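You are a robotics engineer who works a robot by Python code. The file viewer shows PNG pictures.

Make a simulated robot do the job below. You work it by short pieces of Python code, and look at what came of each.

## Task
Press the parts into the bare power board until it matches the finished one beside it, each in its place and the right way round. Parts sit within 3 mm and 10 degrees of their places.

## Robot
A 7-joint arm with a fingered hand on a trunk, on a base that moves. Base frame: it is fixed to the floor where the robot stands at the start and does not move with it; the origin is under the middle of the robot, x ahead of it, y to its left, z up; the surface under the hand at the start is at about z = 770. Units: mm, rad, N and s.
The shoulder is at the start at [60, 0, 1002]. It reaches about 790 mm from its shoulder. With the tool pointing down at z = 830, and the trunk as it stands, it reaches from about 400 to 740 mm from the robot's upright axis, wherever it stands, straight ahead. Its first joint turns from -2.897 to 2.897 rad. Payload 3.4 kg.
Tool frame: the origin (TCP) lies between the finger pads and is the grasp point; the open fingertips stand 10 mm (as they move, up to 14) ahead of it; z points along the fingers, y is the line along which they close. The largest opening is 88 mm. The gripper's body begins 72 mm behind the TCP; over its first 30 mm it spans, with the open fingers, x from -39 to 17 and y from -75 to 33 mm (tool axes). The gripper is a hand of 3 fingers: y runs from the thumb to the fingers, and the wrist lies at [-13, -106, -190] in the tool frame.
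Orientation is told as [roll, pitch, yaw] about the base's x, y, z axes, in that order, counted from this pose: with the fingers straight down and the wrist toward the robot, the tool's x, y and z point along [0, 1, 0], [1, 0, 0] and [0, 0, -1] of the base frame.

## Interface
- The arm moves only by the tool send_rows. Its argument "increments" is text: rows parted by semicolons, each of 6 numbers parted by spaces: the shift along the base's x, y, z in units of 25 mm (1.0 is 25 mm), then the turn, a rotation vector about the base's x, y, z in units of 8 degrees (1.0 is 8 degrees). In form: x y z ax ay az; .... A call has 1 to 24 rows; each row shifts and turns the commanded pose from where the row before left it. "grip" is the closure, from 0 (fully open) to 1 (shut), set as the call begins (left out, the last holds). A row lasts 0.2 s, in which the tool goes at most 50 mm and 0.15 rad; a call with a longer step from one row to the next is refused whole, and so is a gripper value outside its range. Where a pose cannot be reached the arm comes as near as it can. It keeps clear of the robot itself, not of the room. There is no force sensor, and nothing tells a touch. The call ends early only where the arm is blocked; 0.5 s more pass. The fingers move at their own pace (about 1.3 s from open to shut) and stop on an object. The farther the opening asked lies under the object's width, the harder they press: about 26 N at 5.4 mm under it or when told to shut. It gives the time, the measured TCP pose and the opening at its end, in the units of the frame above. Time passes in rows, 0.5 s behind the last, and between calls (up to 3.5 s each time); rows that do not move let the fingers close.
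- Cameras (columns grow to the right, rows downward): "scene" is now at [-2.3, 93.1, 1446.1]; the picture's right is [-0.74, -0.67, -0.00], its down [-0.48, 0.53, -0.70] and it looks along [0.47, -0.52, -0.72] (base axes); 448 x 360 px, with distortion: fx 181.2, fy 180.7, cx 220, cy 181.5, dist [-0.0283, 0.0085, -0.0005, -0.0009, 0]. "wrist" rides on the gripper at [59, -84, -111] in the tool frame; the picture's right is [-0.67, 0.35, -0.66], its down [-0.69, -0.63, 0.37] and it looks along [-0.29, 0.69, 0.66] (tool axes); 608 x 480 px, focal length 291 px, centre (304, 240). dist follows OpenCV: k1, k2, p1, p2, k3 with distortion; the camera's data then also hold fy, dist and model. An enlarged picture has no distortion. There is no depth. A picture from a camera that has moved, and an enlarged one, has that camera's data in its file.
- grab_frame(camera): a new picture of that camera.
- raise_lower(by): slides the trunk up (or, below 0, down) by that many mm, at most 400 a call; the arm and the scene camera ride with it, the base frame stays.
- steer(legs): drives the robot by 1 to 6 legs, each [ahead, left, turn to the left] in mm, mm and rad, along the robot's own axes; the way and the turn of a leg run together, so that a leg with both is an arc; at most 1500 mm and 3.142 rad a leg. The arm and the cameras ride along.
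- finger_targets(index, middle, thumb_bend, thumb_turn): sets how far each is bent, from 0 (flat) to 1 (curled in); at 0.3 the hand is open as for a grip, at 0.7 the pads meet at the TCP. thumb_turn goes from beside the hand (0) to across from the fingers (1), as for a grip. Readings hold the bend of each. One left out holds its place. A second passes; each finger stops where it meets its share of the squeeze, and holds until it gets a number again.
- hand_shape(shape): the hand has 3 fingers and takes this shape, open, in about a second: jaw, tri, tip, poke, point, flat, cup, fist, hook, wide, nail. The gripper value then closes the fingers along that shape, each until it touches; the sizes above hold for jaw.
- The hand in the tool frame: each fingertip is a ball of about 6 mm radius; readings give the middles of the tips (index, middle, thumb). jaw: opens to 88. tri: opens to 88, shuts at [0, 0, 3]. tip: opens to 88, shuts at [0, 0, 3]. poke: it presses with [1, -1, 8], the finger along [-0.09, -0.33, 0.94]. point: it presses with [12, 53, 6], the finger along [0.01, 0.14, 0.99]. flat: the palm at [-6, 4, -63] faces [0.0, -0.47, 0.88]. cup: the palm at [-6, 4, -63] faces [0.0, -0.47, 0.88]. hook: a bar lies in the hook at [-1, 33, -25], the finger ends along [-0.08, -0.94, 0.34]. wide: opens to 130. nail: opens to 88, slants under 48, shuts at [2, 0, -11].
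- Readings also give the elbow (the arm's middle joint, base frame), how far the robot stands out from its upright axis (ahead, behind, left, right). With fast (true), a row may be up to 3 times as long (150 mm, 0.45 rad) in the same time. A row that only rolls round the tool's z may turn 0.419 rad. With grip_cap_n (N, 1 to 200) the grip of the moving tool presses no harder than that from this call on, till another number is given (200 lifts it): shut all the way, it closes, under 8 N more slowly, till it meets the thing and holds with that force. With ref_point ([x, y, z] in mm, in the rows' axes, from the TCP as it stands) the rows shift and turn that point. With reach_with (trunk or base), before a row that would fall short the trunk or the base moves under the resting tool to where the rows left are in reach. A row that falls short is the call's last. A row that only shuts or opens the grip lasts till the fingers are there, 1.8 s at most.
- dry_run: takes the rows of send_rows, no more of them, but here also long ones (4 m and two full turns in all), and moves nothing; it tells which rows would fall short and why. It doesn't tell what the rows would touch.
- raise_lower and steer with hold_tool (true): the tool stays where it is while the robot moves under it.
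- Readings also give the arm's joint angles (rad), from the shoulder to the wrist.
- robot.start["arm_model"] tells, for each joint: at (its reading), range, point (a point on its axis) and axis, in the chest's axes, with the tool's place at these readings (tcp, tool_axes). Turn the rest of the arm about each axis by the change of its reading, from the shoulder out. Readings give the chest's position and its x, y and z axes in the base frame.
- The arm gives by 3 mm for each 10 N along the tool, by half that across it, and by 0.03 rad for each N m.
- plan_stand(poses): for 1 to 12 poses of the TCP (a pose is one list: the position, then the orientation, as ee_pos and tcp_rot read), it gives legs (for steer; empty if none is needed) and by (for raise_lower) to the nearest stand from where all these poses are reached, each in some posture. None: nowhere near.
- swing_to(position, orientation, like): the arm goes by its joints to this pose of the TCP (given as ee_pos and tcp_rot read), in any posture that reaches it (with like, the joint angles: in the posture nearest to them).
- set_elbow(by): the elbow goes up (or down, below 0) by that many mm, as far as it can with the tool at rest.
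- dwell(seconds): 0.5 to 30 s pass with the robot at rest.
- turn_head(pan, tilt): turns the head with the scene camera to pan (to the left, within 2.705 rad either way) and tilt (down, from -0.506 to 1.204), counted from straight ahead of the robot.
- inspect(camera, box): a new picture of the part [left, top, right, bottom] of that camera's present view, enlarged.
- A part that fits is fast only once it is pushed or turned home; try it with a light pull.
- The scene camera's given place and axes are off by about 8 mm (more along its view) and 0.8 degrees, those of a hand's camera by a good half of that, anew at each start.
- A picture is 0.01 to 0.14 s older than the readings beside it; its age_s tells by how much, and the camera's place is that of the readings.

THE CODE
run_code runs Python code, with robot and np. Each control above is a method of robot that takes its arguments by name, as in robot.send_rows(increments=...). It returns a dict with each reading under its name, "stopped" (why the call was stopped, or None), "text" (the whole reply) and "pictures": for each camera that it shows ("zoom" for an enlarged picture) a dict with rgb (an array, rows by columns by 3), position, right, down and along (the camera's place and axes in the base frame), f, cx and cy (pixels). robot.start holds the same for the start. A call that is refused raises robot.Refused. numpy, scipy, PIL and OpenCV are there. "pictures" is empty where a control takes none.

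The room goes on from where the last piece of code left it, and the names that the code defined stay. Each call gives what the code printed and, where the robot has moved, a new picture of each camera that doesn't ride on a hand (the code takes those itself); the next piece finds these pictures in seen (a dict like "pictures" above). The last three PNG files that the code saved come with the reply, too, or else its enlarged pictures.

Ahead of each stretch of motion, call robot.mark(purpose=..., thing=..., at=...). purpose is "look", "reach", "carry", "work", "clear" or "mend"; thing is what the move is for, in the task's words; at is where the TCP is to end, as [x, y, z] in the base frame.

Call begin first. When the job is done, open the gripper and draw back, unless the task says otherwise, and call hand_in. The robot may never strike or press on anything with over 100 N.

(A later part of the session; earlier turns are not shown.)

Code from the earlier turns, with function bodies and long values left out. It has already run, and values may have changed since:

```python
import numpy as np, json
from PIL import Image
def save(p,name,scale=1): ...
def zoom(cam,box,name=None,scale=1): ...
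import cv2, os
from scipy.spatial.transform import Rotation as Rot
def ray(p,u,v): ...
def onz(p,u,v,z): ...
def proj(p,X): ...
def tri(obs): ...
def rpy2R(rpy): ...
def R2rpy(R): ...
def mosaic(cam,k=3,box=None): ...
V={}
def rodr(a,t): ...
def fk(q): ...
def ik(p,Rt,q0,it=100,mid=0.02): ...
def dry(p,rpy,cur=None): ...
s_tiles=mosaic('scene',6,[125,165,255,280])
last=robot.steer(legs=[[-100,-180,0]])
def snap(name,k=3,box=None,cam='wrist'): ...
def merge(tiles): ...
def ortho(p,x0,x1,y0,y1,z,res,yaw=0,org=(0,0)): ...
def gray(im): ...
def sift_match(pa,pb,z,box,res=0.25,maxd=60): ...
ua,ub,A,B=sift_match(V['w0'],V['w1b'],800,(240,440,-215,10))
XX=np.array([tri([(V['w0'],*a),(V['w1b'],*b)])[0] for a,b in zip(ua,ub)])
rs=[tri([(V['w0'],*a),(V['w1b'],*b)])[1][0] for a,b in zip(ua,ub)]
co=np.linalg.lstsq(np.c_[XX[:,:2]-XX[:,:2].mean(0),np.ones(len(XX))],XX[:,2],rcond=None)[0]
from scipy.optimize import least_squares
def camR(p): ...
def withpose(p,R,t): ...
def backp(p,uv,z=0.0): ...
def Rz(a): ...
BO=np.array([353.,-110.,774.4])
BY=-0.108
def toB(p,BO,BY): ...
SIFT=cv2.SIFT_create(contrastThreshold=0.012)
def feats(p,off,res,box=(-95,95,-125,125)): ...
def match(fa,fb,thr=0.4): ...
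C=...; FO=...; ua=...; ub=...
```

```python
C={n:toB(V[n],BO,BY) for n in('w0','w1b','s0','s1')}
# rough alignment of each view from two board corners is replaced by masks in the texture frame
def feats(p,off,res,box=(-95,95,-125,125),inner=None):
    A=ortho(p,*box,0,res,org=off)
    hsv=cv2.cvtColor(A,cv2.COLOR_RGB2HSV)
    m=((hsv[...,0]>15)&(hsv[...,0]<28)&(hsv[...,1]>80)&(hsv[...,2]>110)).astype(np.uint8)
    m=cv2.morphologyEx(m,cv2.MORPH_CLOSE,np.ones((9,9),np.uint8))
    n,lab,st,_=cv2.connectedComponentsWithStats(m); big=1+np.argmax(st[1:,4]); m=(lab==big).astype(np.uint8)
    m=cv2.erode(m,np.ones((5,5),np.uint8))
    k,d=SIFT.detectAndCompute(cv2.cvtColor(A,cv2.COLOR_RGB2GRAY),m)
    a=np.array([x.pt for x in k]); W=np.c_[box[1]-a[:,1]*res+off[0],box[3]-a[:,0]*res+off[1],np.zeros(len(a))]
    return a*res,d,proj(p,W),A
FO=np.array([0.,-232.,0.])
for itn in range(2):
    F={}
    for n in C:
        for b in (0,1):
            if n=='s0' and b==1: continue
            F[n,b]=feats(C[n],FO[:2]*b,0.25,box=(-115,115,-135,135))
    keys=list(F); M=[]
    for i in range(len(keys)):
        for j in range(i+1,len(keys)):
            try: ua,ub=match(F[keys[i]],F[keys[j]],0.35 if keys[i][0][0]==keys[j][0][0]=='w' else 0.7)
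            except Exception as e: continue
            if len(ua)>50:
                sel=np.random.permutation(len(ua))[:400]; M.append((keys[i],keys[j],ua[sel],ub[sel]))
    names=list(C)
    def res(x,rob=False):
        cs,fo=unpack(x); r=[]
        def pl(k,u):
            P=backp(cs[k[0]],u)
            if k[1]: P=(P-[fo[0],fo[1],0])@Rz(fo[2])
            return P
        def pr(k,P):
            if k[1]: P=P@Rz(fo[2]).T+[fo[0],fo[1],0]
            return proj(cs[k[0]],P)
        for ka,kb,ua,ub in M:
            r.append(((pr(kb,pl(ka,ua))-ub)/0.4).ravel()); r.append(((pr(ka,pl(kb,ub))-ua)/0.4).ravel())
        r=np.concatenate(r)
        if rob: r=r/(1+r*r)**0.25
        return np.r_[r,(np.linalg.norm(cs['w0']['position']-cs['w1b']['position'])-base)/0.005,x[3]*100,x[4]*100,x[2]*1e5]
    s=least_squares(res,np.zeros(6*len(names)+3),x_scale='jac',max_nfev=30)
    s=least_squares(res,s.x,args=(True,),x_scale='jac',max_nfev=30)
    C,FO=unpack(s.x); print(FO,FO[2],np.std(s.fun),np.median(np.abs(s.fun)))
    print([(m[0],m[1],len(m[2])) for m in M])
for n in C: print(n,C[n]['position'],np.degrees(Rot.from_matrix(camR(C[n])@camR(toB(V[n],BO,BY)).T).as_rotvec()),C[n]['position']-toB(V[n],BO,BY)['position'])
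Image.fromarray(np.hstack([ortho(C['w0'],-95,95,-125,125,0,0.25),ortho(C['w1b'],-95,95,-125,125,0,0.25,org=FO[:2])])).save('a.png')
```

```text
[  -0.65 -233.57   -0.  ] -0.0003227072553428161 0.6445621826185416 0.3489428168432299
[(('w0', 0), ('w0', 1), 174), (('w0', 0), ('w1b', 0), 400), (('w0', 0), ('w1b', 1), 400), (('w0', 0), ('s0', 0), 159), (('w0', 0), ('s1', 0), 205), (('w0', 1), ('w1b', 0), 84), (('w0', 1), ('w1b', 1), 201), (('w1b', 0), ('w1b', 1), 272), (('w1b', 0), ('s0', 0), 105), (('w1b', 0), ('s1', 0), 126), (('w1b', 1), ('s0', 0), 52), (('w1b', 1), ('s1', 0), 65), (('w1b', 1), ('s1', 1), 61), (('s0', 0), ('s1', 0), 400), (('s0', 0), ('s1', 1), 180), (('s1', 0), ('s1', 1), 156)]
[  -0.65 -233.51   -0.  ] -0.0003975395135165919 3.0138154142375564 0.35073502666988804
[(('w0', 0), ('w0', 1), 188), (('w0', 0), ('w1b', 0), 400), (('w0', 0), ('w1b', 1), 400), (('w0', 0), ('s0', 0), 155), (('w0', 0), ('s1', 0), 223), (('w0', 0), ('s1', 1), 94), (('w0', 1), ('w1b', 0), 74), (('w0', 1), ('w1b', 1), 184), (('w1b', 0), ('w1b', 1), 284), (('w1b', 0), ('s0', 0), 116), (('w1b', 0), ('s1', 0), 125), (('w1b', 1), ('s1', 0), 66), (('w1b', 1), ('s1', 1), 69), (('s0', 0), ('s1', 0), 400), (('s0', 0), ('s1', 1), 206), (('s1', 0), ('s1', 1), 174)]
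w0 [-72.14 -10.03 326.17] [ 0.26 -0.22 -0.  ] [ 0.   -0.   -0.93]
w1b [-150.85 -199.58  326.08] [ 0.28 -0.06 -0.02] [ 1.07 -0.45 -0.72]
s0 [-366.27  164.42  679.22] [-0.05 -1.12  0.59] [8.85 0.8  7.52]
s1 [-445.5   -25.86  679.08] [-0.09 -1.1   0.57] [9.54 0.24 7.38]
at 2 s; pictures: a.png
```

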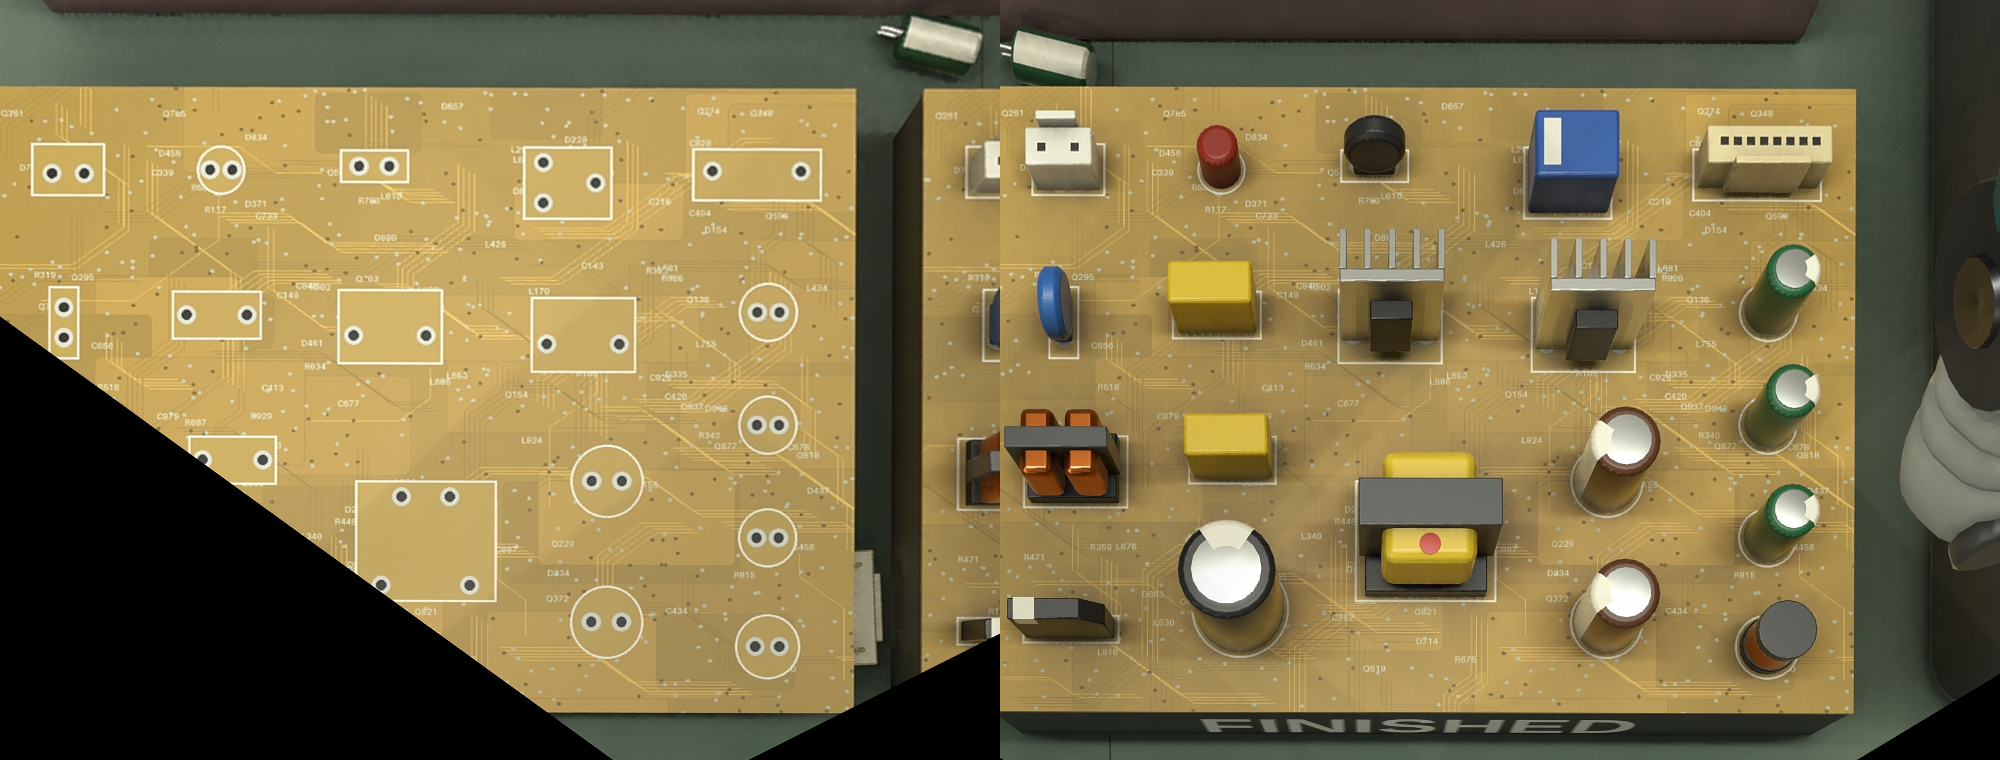

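```python
M=[m for m in M if not (m[0]==('w0',0) and m[1]==('s1',1))]
s=least_squares(res,np.zeros(6*len(names)+3),args=(True,),x_scale='jac',max_nfev=30)
C,FO=unpack(s.x); print(FO,FO[2],np.std(s.fun))
def regauge(dx,dy,dth):
    global C,FO,BO,BY
    R=Rz(dth); o=np.array([dx,dy,0])
    C={n:withpose(p,R.T@camR(p),R.T@(p['position']-o)) for n,p in C.items()}
    FO=np.r_[(R.T@np.r_[FO[:2],0])[:2],FO[2]]
    BO=BO+Rz(BY)@o; BY+=dth
regauge(-5,19.5,-np.arctan2(-FO[0],-FO[1]))
print(FO,BO,BY)
def find_holes(p,res=0.1,box=(-85,85,-115,115),off=(0,0)):
    A=ortho(p,*box,0,res,org=off); g=gray(A)
    r=int(2.6/res); yy,xx=np.mgrid[-r:r+1,-r:r+1]*res; rr=np.hypot(xx,yy)
    T=np.clip((rr-1.3)/0.3+0.5,0,1).astype(np.float32); mk=(rr<2.1).astype(np.float32)
    T=(T-(T*mk).sum()/mk.sum())*mk; T/=np.abs(T).sum()/2
    S=cv2.filter2D(g,-1,T)
    from scipy.ndimage import maximum_filter
    pk=np.argwhere((S==maximum_filter(S,int(3/res)))&(S>75))
    out=[]
    for i,j in pk:
        if i<2 or j<2 or i>S.shape[0]-3 or j>S.shape[1]-3: continue
        di=(S[i-1,j]-S[i+1,j])/(2*(S[i-1,j]-2*S[i,j]+S[i+1,j])); dj=(S[i,j-1]-S[i,j+1])/(2*(S[i,j-1]-2*S[i,j]+S[i,j+1]))
        out.append((box[1]-(i+di)*res,box[3]-(j+dj)*res,S[i,j]))
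    return np.array(out),A
Hs={}
for n in('w0','w1b','s0','s1'):
    Hs[n],A=find_holes(C[n]); print(n,len(Hs[n]))
for h in Hs['s1']:
    row=[]
    for n in('w0','w1b','s0','s1'):
        d=np.linalg.norm(Hs[n][:,:2]-h[:2],axis=1); k=d.argmin()
        row.append('%7.2f %7.2f'%tuple(Hs[n][k,:2]) if d[k]<1.2 else ' '*15)
    print(' | '.join(row))
Image.fromarray(np.hstack([ortho(C['s1'],-85,85,-115,115,0,0.25),ortho(C['w1b'],-85,85,-115,115,0,0.25,org=FO[:2])])).save('a.png')
```

```text
[  -0.65 -233.53   -0.  ] -0.00039901709598746927 0.6349976063163255
[   0.   -233.54   -0.  ] [350.13 -90.07 774.4 ] -0.11079169172288442
w0 37
w1b 20
s0 43
s1 45
  59.62  -30.04 |   59.63  -30.07 |   59.65  -30.10 |   59.57  -30.06
  58.59   16.03 |   58.59   16.02 |   58.58   16.16 |   58.61   16.03
  58.58    8.46 |   58.59    8.47 |   58.56    8.55 |   58.59    8.51
  57.58  -94.45 |   57.63  -94.53 |   57.60  -94.59 |   57.70  -94.43
  57.59   53.28 |                 |   57.60   53.35 |   57.64   53.34
  57.58   47.73 |   57.61   47.75 |   57.61   47.80 |   57.64   47.78
  57.59  -72.32 |   57.62  -72.39 |   57.66  -72.50 |   57.54  -72.39
  56.58   92.81 |                 |   56.63   92.80 |   56.73   92.86
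  56.58   84.75 |                 |   56.66   84.76 |   56.72   84.81
  54.56  -43.13 |   54.59  -43.15 |   54.63  -43.25 |   54.51  -43.16
  49.52  -30.02 |   49.52  -30.01 |   49.57  -30.08 |   49.43  -30.01
  23.09   89.74 |                 |   23.13   89.78 |   23.16   89.85
  22.32  -83.64 |   22.33  -83.65 |   22.33  -83.72 |   22.38  -83.66
  22.32  -89.19 |   22.33  -89.19 |   22.35  -89.28 |   22.36  -89.18
  21.32   59.04 |                 |   21.37   59.08 |   21.39   59.08
  21.32   43.96 |                 |   21.37   44.03 |   21.40   43.99
  16.28   17.27 |   16.38   17.20 |   16.29   17.29 |   16.28   17.27
  16.27   -0.83 |   16.29   -0.83 |   16.28   -0.79 |   16.27   -0.83
  15.52   89.74 |                 |   15.59   89.78 |   15.63   89.83
  14.26  -31.02 |   14.26  -31.02 |   14.27  -30.97 |   14.21  -31.06
  14.25  -49.16 |   14.25  -49.14 |   14.24  -49.02 |   14.17  -49.19
  -5.88  -89.16 |   -5.91  -89.14 |   -5.92  -89.14 |   -5.83  -89.08
  -5.88  -83.62 |   -5.90  -83.60 |   -5.91  -83.55 |   -5.89  -83.58
                |                 |  -12.85   93.80 |  -12.79   93.83
                |                 |  -12.87   79.73 |  -12.81   79.71
 -14.91   54.97 |                 |  -14.89   55.02 |  -14.90   55.06
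 -14.93   39.91 |                 |  -14.87   39.91 |  -14.89   39.94
 -19.97  -42.34 |  -19.98  -42.34 |  -20.02  -42.36 |  -20.08  -42.39
 -19.97  -49.89 |  -19.98  -49.90 |  -20.03  -49.86 |  -20.10  -49.95
                |                 |  -22.92   93.80 |  -22.88   93.84
                |                 |  -22.95   79.75 |  -22.90   79.71
 -23.99    5.18 |                 |  -23.98    5.23 |  -24.02    5.16
 -24.00   -6.89 |                 |  -23.99   -6.85 |  -24.01   -6.94
 -34.07  -83.60 |  -34.10  -83.59 |  -34.11  -83.61 |  -33.99  -83.56
 -34.06  -89.13 |  -34.10  -89.14 |  -34.07  -89.11 |  -33.99  -89.08
 -46.02   10.12 |                 |  -46.13   10.25 |  -46.19   10.22
 -46.14  -11.92 |                 |  -46.14  -11.94 |  -46.20  -11.97
                |                 |  -47.12   45.45 |  -47.13   45.46
 -55.19  -42.34 |                 |  -55.20  -42.39 |  -55.19  -42.38
 -55.19  -49.89 |                 |  -55.20  -49.88 |  -55.20  -49.92
                |                 |  -57.14   95.31 |  -57.10   95.29
                |                 |  -57.15   80.11 |  -57.13   80.19
                |                 |  -57.15   45.41 |  -57.21   45.44
 -61.23  -83.34 |                 |                 |  -61.17  -83.32
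 -61.23  -89.36 |                 |                 |  -61.19  -89.36
at 2 s; pictures: a.png
```

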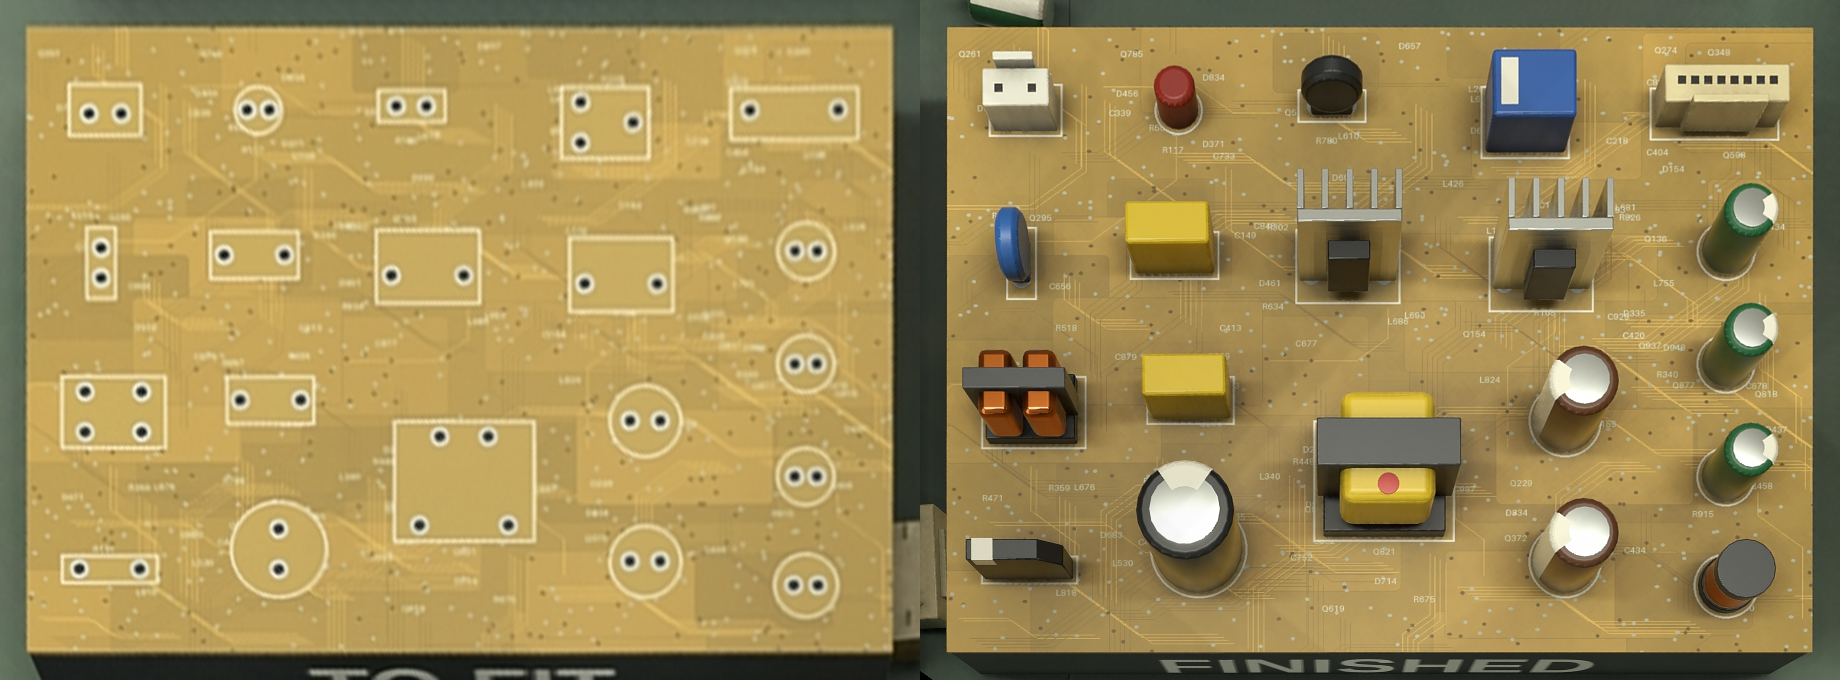

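```python
HO=dict(conn2=[(56,92),(56,84)],fuse=[(57,52.75),(57,47.25)],ntc=[(58,15.75),(58,8.25)],relay=[(59,-30),(49,-30),(54,-43)],conn8=[(57,-72),(57,-94)],
 mov=[(22.75,89),(15.25,89)],x1=[(21,58.5),(21,43.5)],hs1=[(16,17),(16,-1)],hs2=[(14,-31),(14,-49)],g1=[(22,-83.25),(22,-88.75)],g2=[(-6,-83.25),(-6,-88.75)],g3=[(-34,-83.25),(-34,-88.75)],
 choke=[(-13,93),(-13,79),(-23,93),(-23,79)],x2=[(-15,54.5),(-15,39.5)],b1=[(-20,-42.25),(-20,-49.75)],b2=[(-55,-42.25),(-55,-49.75)],
 trafo=[(-24,5),(-24,-7),(-46,10),(-46,-12)],big=[(-47,45),(-57,45)],bridge=[(-57,94.5),(-57,79.5)],drum=[(-61,-83),(-61,-89)])
ALLH=np.array([h for v in HO.values() for h in v],float)
a=np.vstack([Hs['w0'][:,:2],Hs['s1'][:,:2]]); b=np.array([ALLH[np.linalg.norm(ALLH-h,axis=1).argmin()] for h in a])
Ms,_=cv2.estimateAffinePartial2D(a,b,method=cv2.LMEDS); sc=np.hypot(Ms[0,0],Ms[1,0]); th=np.arctan2(Ms[1,0],Ms[0,0])
print(sc,th,Ms[:,2],np.abs(a@Ms[:,:2].T+Ms[:,2]-b).max())
C={n:withpose(p,Rz(th)@camR(p),sc*Rz(th)@p['position']+[*Ms[:,2],0]) for n,p in C.items()}
FO=np.array([0,-232.,0])
for n in C: print(n,C[n]['position'])
def crop(p,X,half=25,scale=None,size=400):
    uv=proj(p,X); d=(np.array(X)-p['position'])@p['along']; r=half*p['f']/d
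    s=size/(2*r)
    Mx=np.array([[s,0,size/2-0.5-s*(uv[0]-0.5)],[0,s,size/2-0.5-s*(uv[1]-0.5)]],np.float32)
    im=cv2.warpAffine(np.asarray(p['rgb']),Mx,(size,size),flags=cv2.INTER_CUBIC)
    q=dict(p); q.update(rgb=im,f=p['f']*s,cx=size/2+s*(p['cx']-uv[0]),cy=size/2+s*(p['cy']-uv[1])); return q
for z in (5,8,11):
    A=gray(ortho(C['w0'],90,290,-200,130,z,0.5));B=gray(ortho(C['w1b'],90,290,-200,130,z,0.5))
ims=[ortho(C[n],70,290,-350,130,8,0.3) for n in('w0','w1b','s1')]
Image.fromarray(ims[0]).save('a.png');Image.fromarray(ims[1]).save('b.png');Image.fromarray(ims[2]).save('c.png')
```

```text
0.993304272073422 0.0002593185895345273 [-0.19 -0.18] 0.146321207102158
w0 [-66.79 -29.72 324.01]
w1b [-144.4  -218.23  323.93]
s0 [-359.47  142.61  674.79]
s1 [-437.62  -46.82  674.53]
at 2 s; pictures: a.png, b.png, c.png
```

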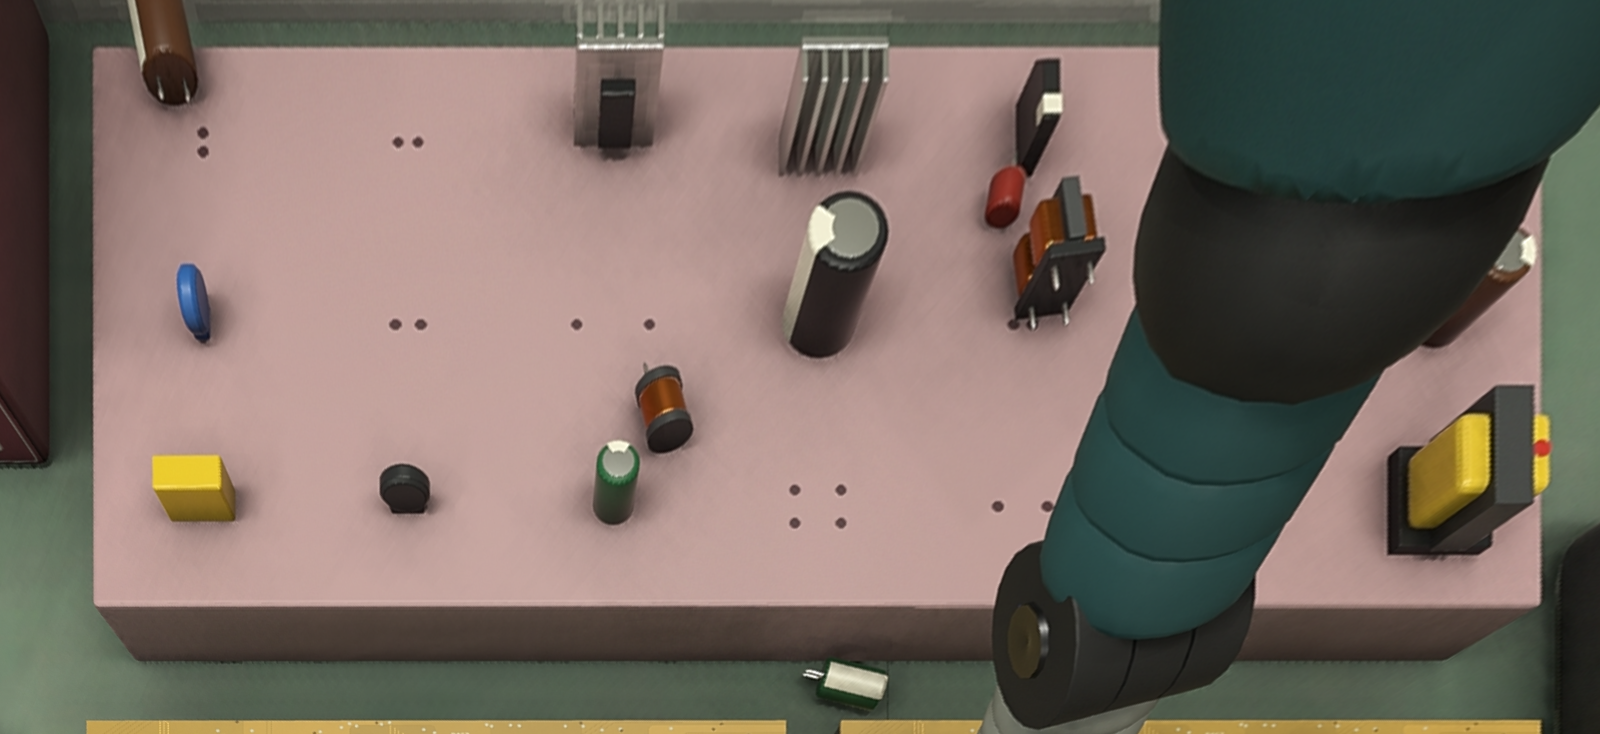

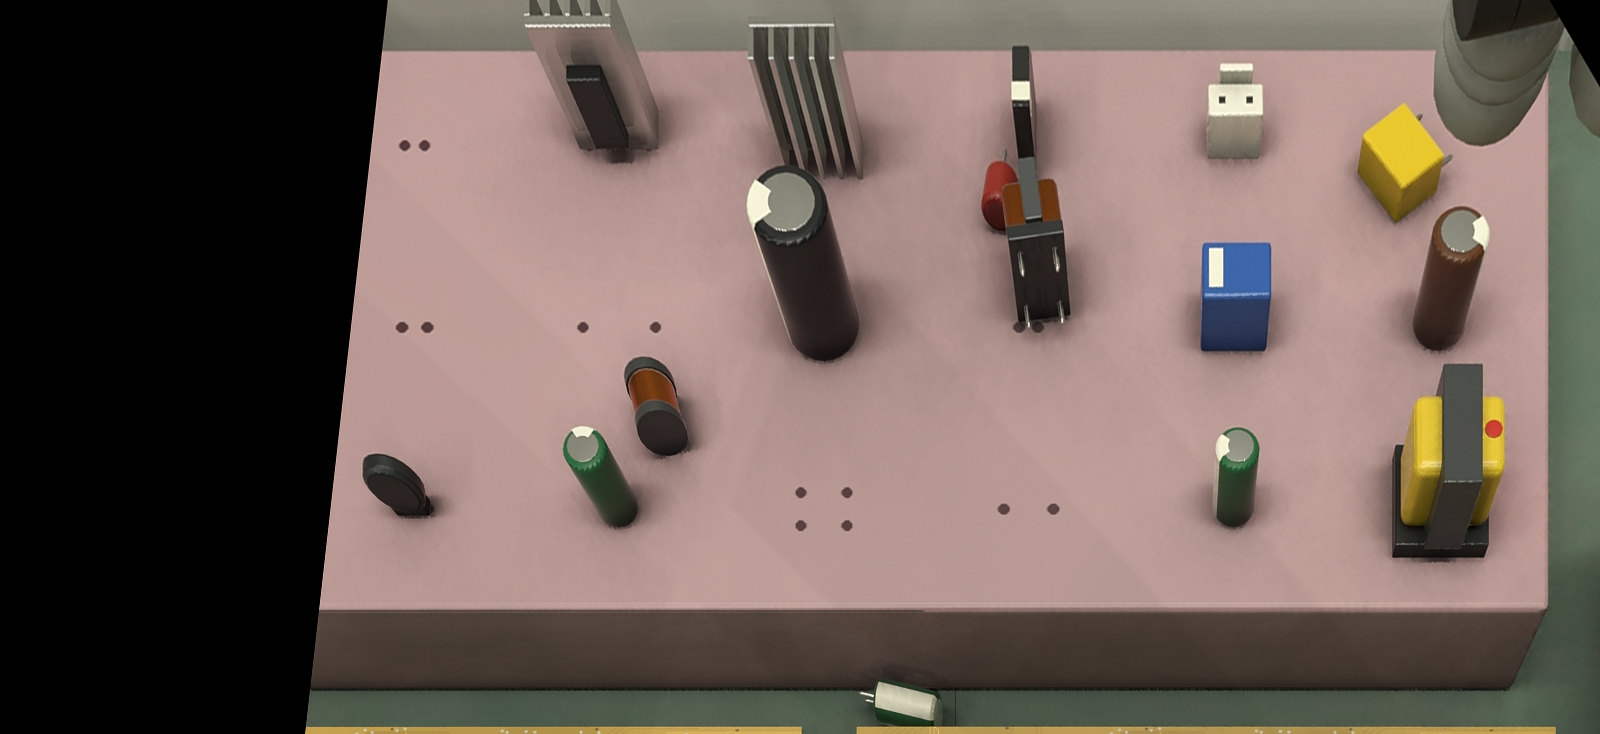

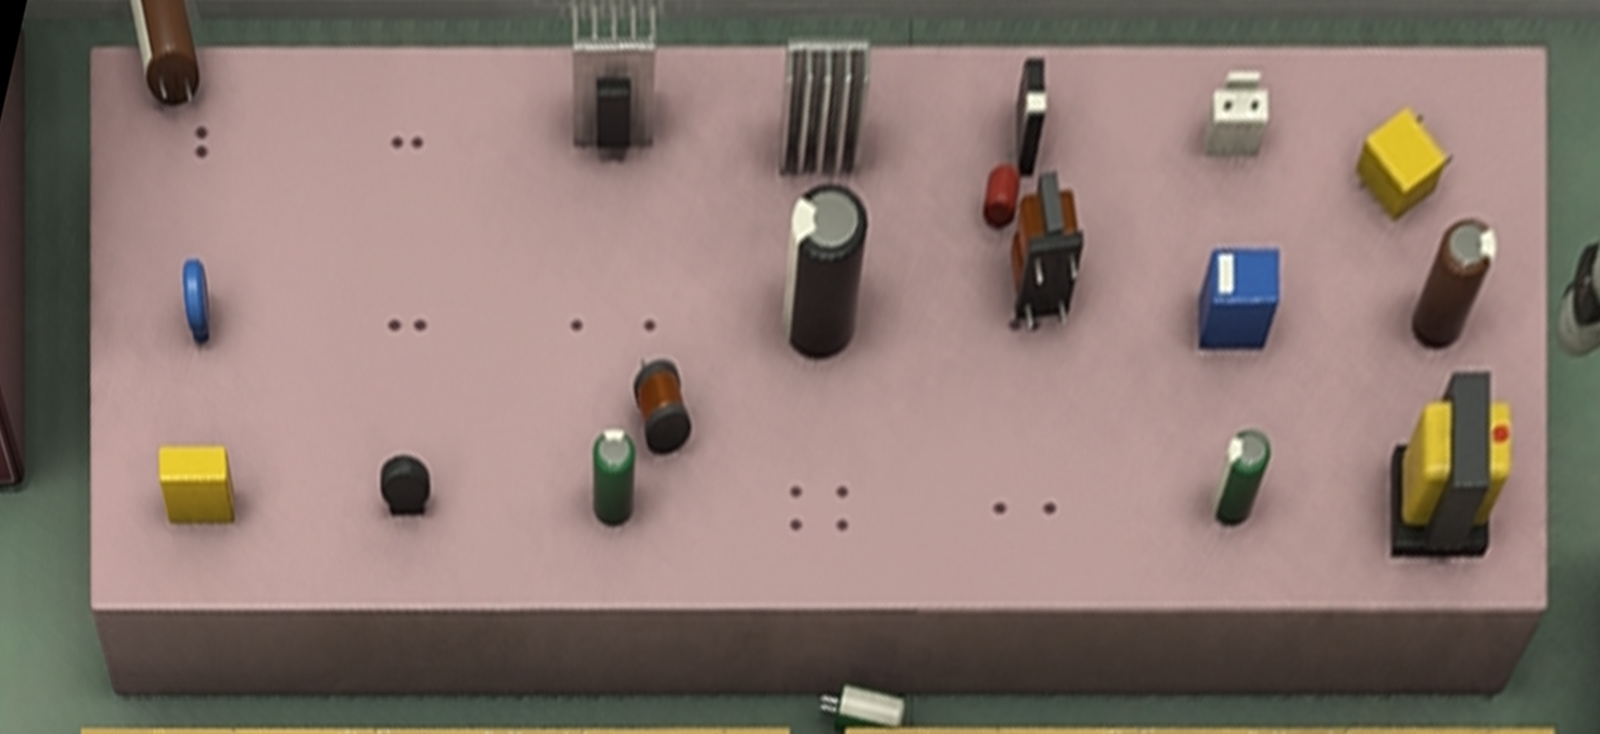

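```python
def o2p(n,u,v,z=8,x1=290,y1=130,res=0.3): return proj(C[n],[x1-v*res,y1-u*res,z])
def blob(p,uv,r=7):
    g=gray(p['rgb']); u,v=uv
    for _ in range(3):
        i,j=int(round(v-0.5)),int(round(u-0.5)); w=g[i-r:i+r+1,j-r:j+r+1]
        bg=np.percentile(w,80); ww=np.clip(bg-w-0.2*(bg-w.min()),0,None)
        yy,xx=np.mgrid[-r:r+1,-r:r+1]; u=j+0.5+(ww*xx).sum()/ww.sum(); v=i+0.5+(ww*yy).sum()/ww.sum()
    return u,v
hl={'a1':((398,142),(404,145),(397,142)),'a2':((418,142),(424,145),(417,142)),'b1':((395,324),(402,327),(394,325)),'b2':((421,324),(427,327),(420,325)),
'c1':((576,324),(583,327),(576,325)),'c2':((649,324),(655,327),(650,325)),'d1':((795,490),(801,492),(796,491)),'d2':((841,490),(847,492),(842,491)),'d3':((795,523),(801,525),(796,525)),'d4':((841,523),(847,525),(842,525)),'e1':((998,506),(1004,509),(1000,508))}
for k,(a,b,c) in hl.items():
    oa=blob(C['w0'],o2p('w0',*a),4); ob=blob(C['w1b'],o2p('w1b',*b),7); oc=blob(C['s1'],o2p('s1',*c),3)
    print(k,tri([(C['w0'],*oa),(C['w1b'],*ob)]),backp(C['s1'],oc,5)[0])
print('foam bottom edge'); 
for z in (-18,-20,-22,-25):
    print(z,backp(C['w0'],o2p('w0',700,660),z)[0],backp(C['w1b'],o2p('w1b',700,689),z)[0],backp(C['s1'],o2p('s1',700,692),z)[0])
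print('top edges',[backp(C['w0'],o2p('w0',*x),5)[0] for x in((94,604),(94,47),(1540,604))],backp(C['w1b'],o2p('w1b',1547,51),5))
# crops of loose parts
def sheet(items,cols=4):
    ims=[]
    for q,t in items:
        im=q['rgb'].copy(); cv2.putText(im,t,(5,18),0,0.55,(255,255,255),2); cv2.putText(im,t,(5,18),0,0.55,(0,0,0),1); ims.append(im)
    while len(ims)%cols: ims.append(np.zeros_like(ims[0]))
    return np.vstack([np.hstack(ims[i:i+cols]) for i in range(0,len(ims),cols)])
it=[]
for nm,X in dict(green=[98,-126,-15],conn8=[-53,-114,-12],brown=[272,80,12]).items():
    for n in('w0','w1b','s0','s1'): it.append((crop(C[n],X,28),nm+' '+n))
Image.fromarray(sheet(it)).save('a.png')
```

```text
a1 (array([250.67,  11.12,   4.67]), [0.06, 0.06]) [250.45  11.19   5.  ]
a2 (array([250.71,   5.13,   4.64]), [0.06, 0.06]) [250.42   5.18   5.  ]
b1 (array([195.53,  11.94,   4.63]), [0.02, 0.02]) [195.39  11.99   5.  ]
b2 (array([195.49,   4.24,   4.67]), [0.01, 0.01]) [195.39   4.3    5.  ]
c1 (array([195.35, -43.01,   4.82]), [0.03, 0.03]) [195.35 -42.86   5.  ]
c2 (array([195.35, -65.02,   4.83]), [0.04, 0.04]) [195.26 -64.86   5.  ]
d1 (array([ 145.18, -109.08,    4.91]), [0.02, 0.02]) [ 145.21 -108.94    5.  ]
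d2 (array([ 145.16, -123.05,    4.92]), [0.02, 0.02]) [ 145.17 -122.9     5.  ]
d3 (array([ 135.13, -109.08,    4.95]), [0.01, 0.01]) [ 135.23 -108.91    5.  ]
d4 (array([ 135.13, -123.05,    4.95]), [0.02, 0.02]) [ 135.17 -122.89    5.  ]
e1 (array([ 140.15, -170.56,    4.95]), [0.02, 0.02]) [ 140.24 -170.38    5.  ]
foam bottom edge
-18 [105.06 -84.14 -18.  ] [102.04 -68.62 -18.  ] [102.69 -81.29 -18.  ]
-20 [106.07 -84.46 -20.  ] [103.48 -67.75 -20.  ] [104.25 -81.39 -20.  ]
-22 [107.07 -84.77 -22.  ] [104.92 -66.87 -22.  ] [105.81 -81.49 -22.  ]
-25 [108.58 -85.25 -25.  ] [107.08 -65.56 -25.  ] [108.15 -81.64 -25.  ]
top edges [array([110.47, 103.05,   5.  ]), array([279.15, 103.05,   5.  ]), array([ 110.47, -334.87,    5.  ])] [[ 278.68 -335.2     5.  ]]
at 2 s; pictures: a.png
```

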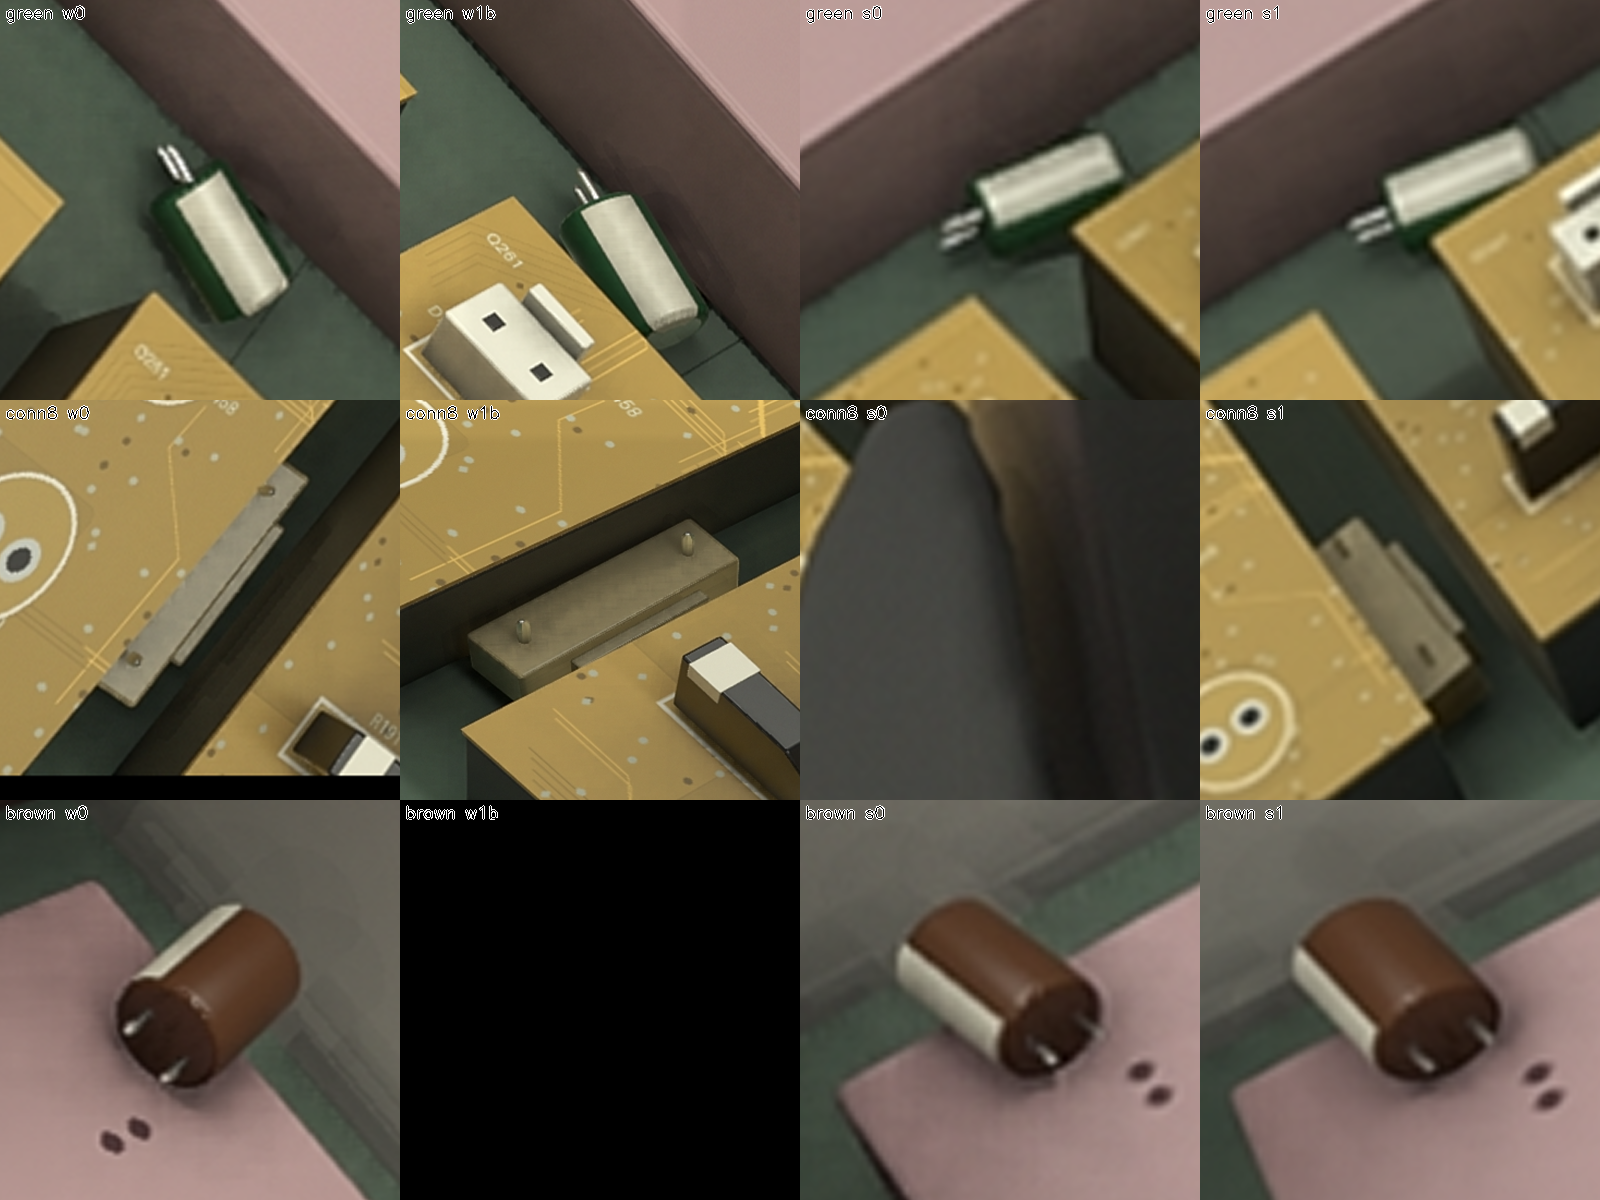

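```python
z1=zoom('scene',[185,135,260,205],'a.png',2.4)
z2=zoom('wrist',[220,140,608,440],'b.png',1.9)
print(last['fingertips'])
# fingertip centres in the wrist picture
Rt=rpy2R(last['tcp_rot']); ee=np.array(last['ee_pos'])
im=cv2.resize(z2['rgb'],None,fx=1.9,fy=1.9,interpolation=cv2.INTER_CUBIC)
for t in last['fingertips']:
    X=ee+Rt@t; uv=proj(z2,X)*1.9; d=(X-z2['position'])@z2['along']
    cv2.circle(im,tuple(int(a) for a in uv),int(6*z2['f']*1.9/d),(255,0,0),1)
Image.fromarray(im).save('b.png')
```

```text
[[4.8, 49.0, 2.8], [-9.2, 49.8, 2.0], [-0.4, -49.9, 0.7]]
at 2 s; pictures: a.png, b.png
```

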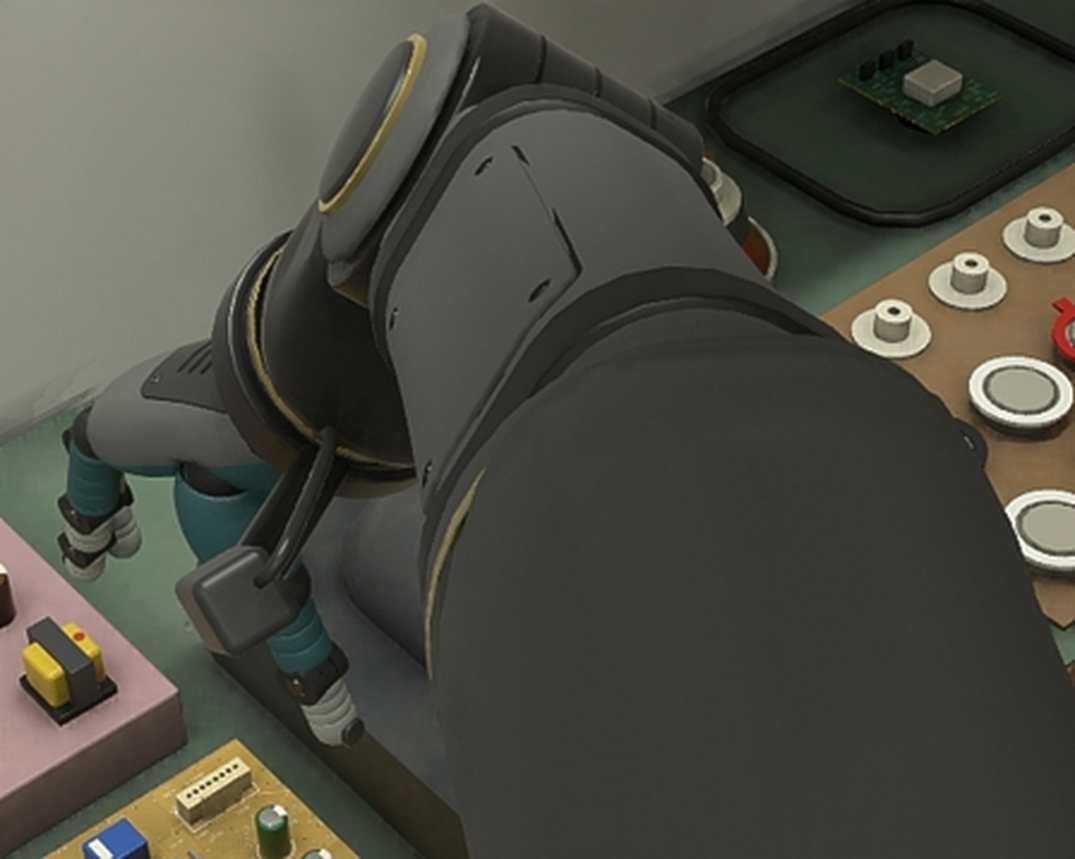

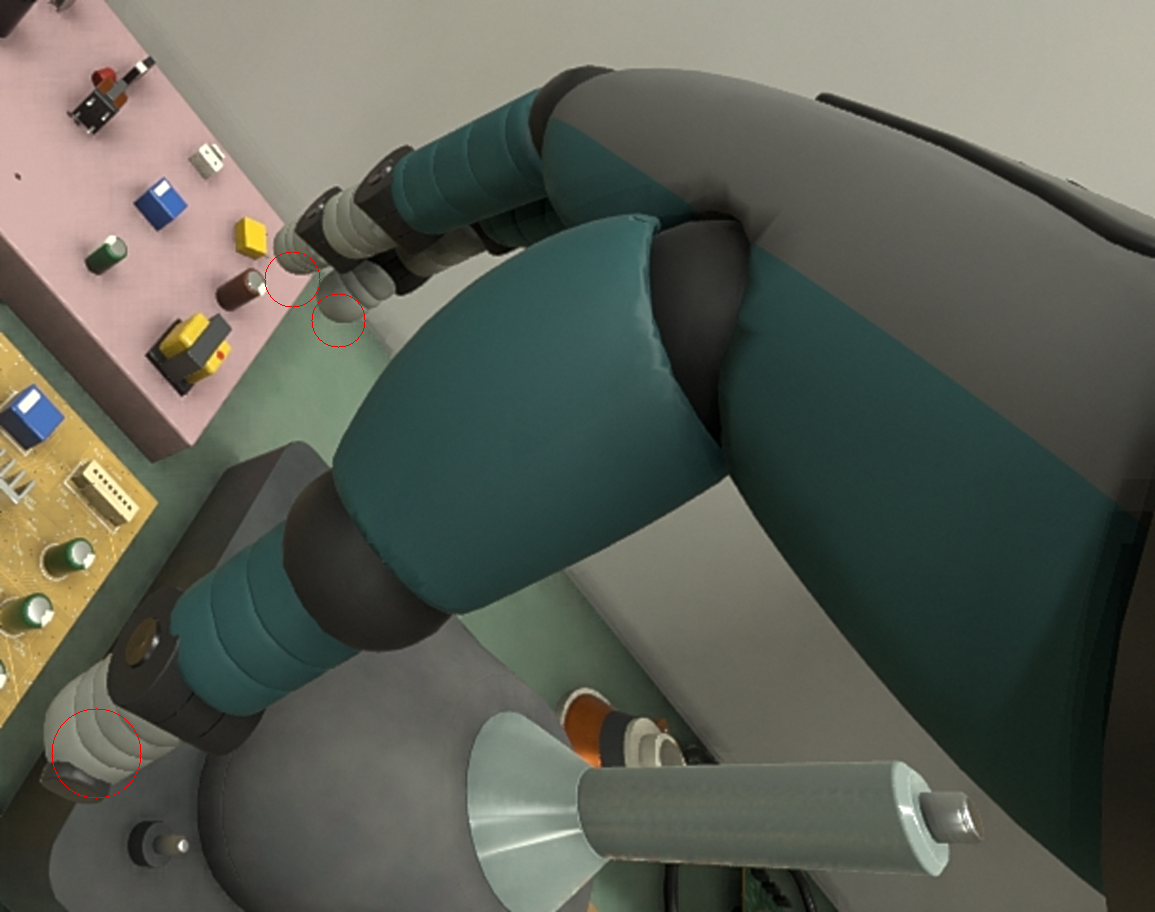

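```python
def shiftcam(p,o): return withpose(p,camR(p),p['position']-np.array(o,float))
CF={n:shiftcam(C[n],FO) for n in C}
def grid_ortho(p,x0,x1,y0,y1,z,res,step=10):
    A=ortho(p,x0,x1,y0,y1,z,res).copy()
    for x in np.arange(np.ceil(x0/step)*step,x1,step):
        for y in np.arange(np.ceil(y0/step)*step,y1,step):
            cv2.drawMarker(A,(int(round((y1-y)/res)),int(round((x1-x)/res))),(255,0,255),cv2.MARKER_CROSS,7,1)
    for x in np.arange(np.ceil(x0/step)*step,x1,step): cv2.putText(A,'%d'%x,(2,int((x1-x)/res)+4),0,0.45,(0,0,255),1)
    for y in np.arange(np.ceil(y0/step)*step,y1,step): cv2.putText(A,'%d'%y,(int((y1-y)/res)-10,12),0,0.45,(0,0,255),1)
    return A
Image.fromarray(grid_ortho(CF['w1b'],-30,80,-10,110,0,0.1)).save('a.png')
Image.fromarray(grid_ortho(CF['w1b'],-30,80,-110,10,0,0.1)).save('b.png')
Image.fromarray(grid_ortho(CF['w1b'],-75,0,-105,110,0,0.125)).save('c.png')
print(CF['w1b']['position'],CF['w0']['position'])
```

```text
[-144.4    13.77  323.93] [-66.79 202.28 324.01]
at 2 s; pictures: a.png, b.png, c.png
```

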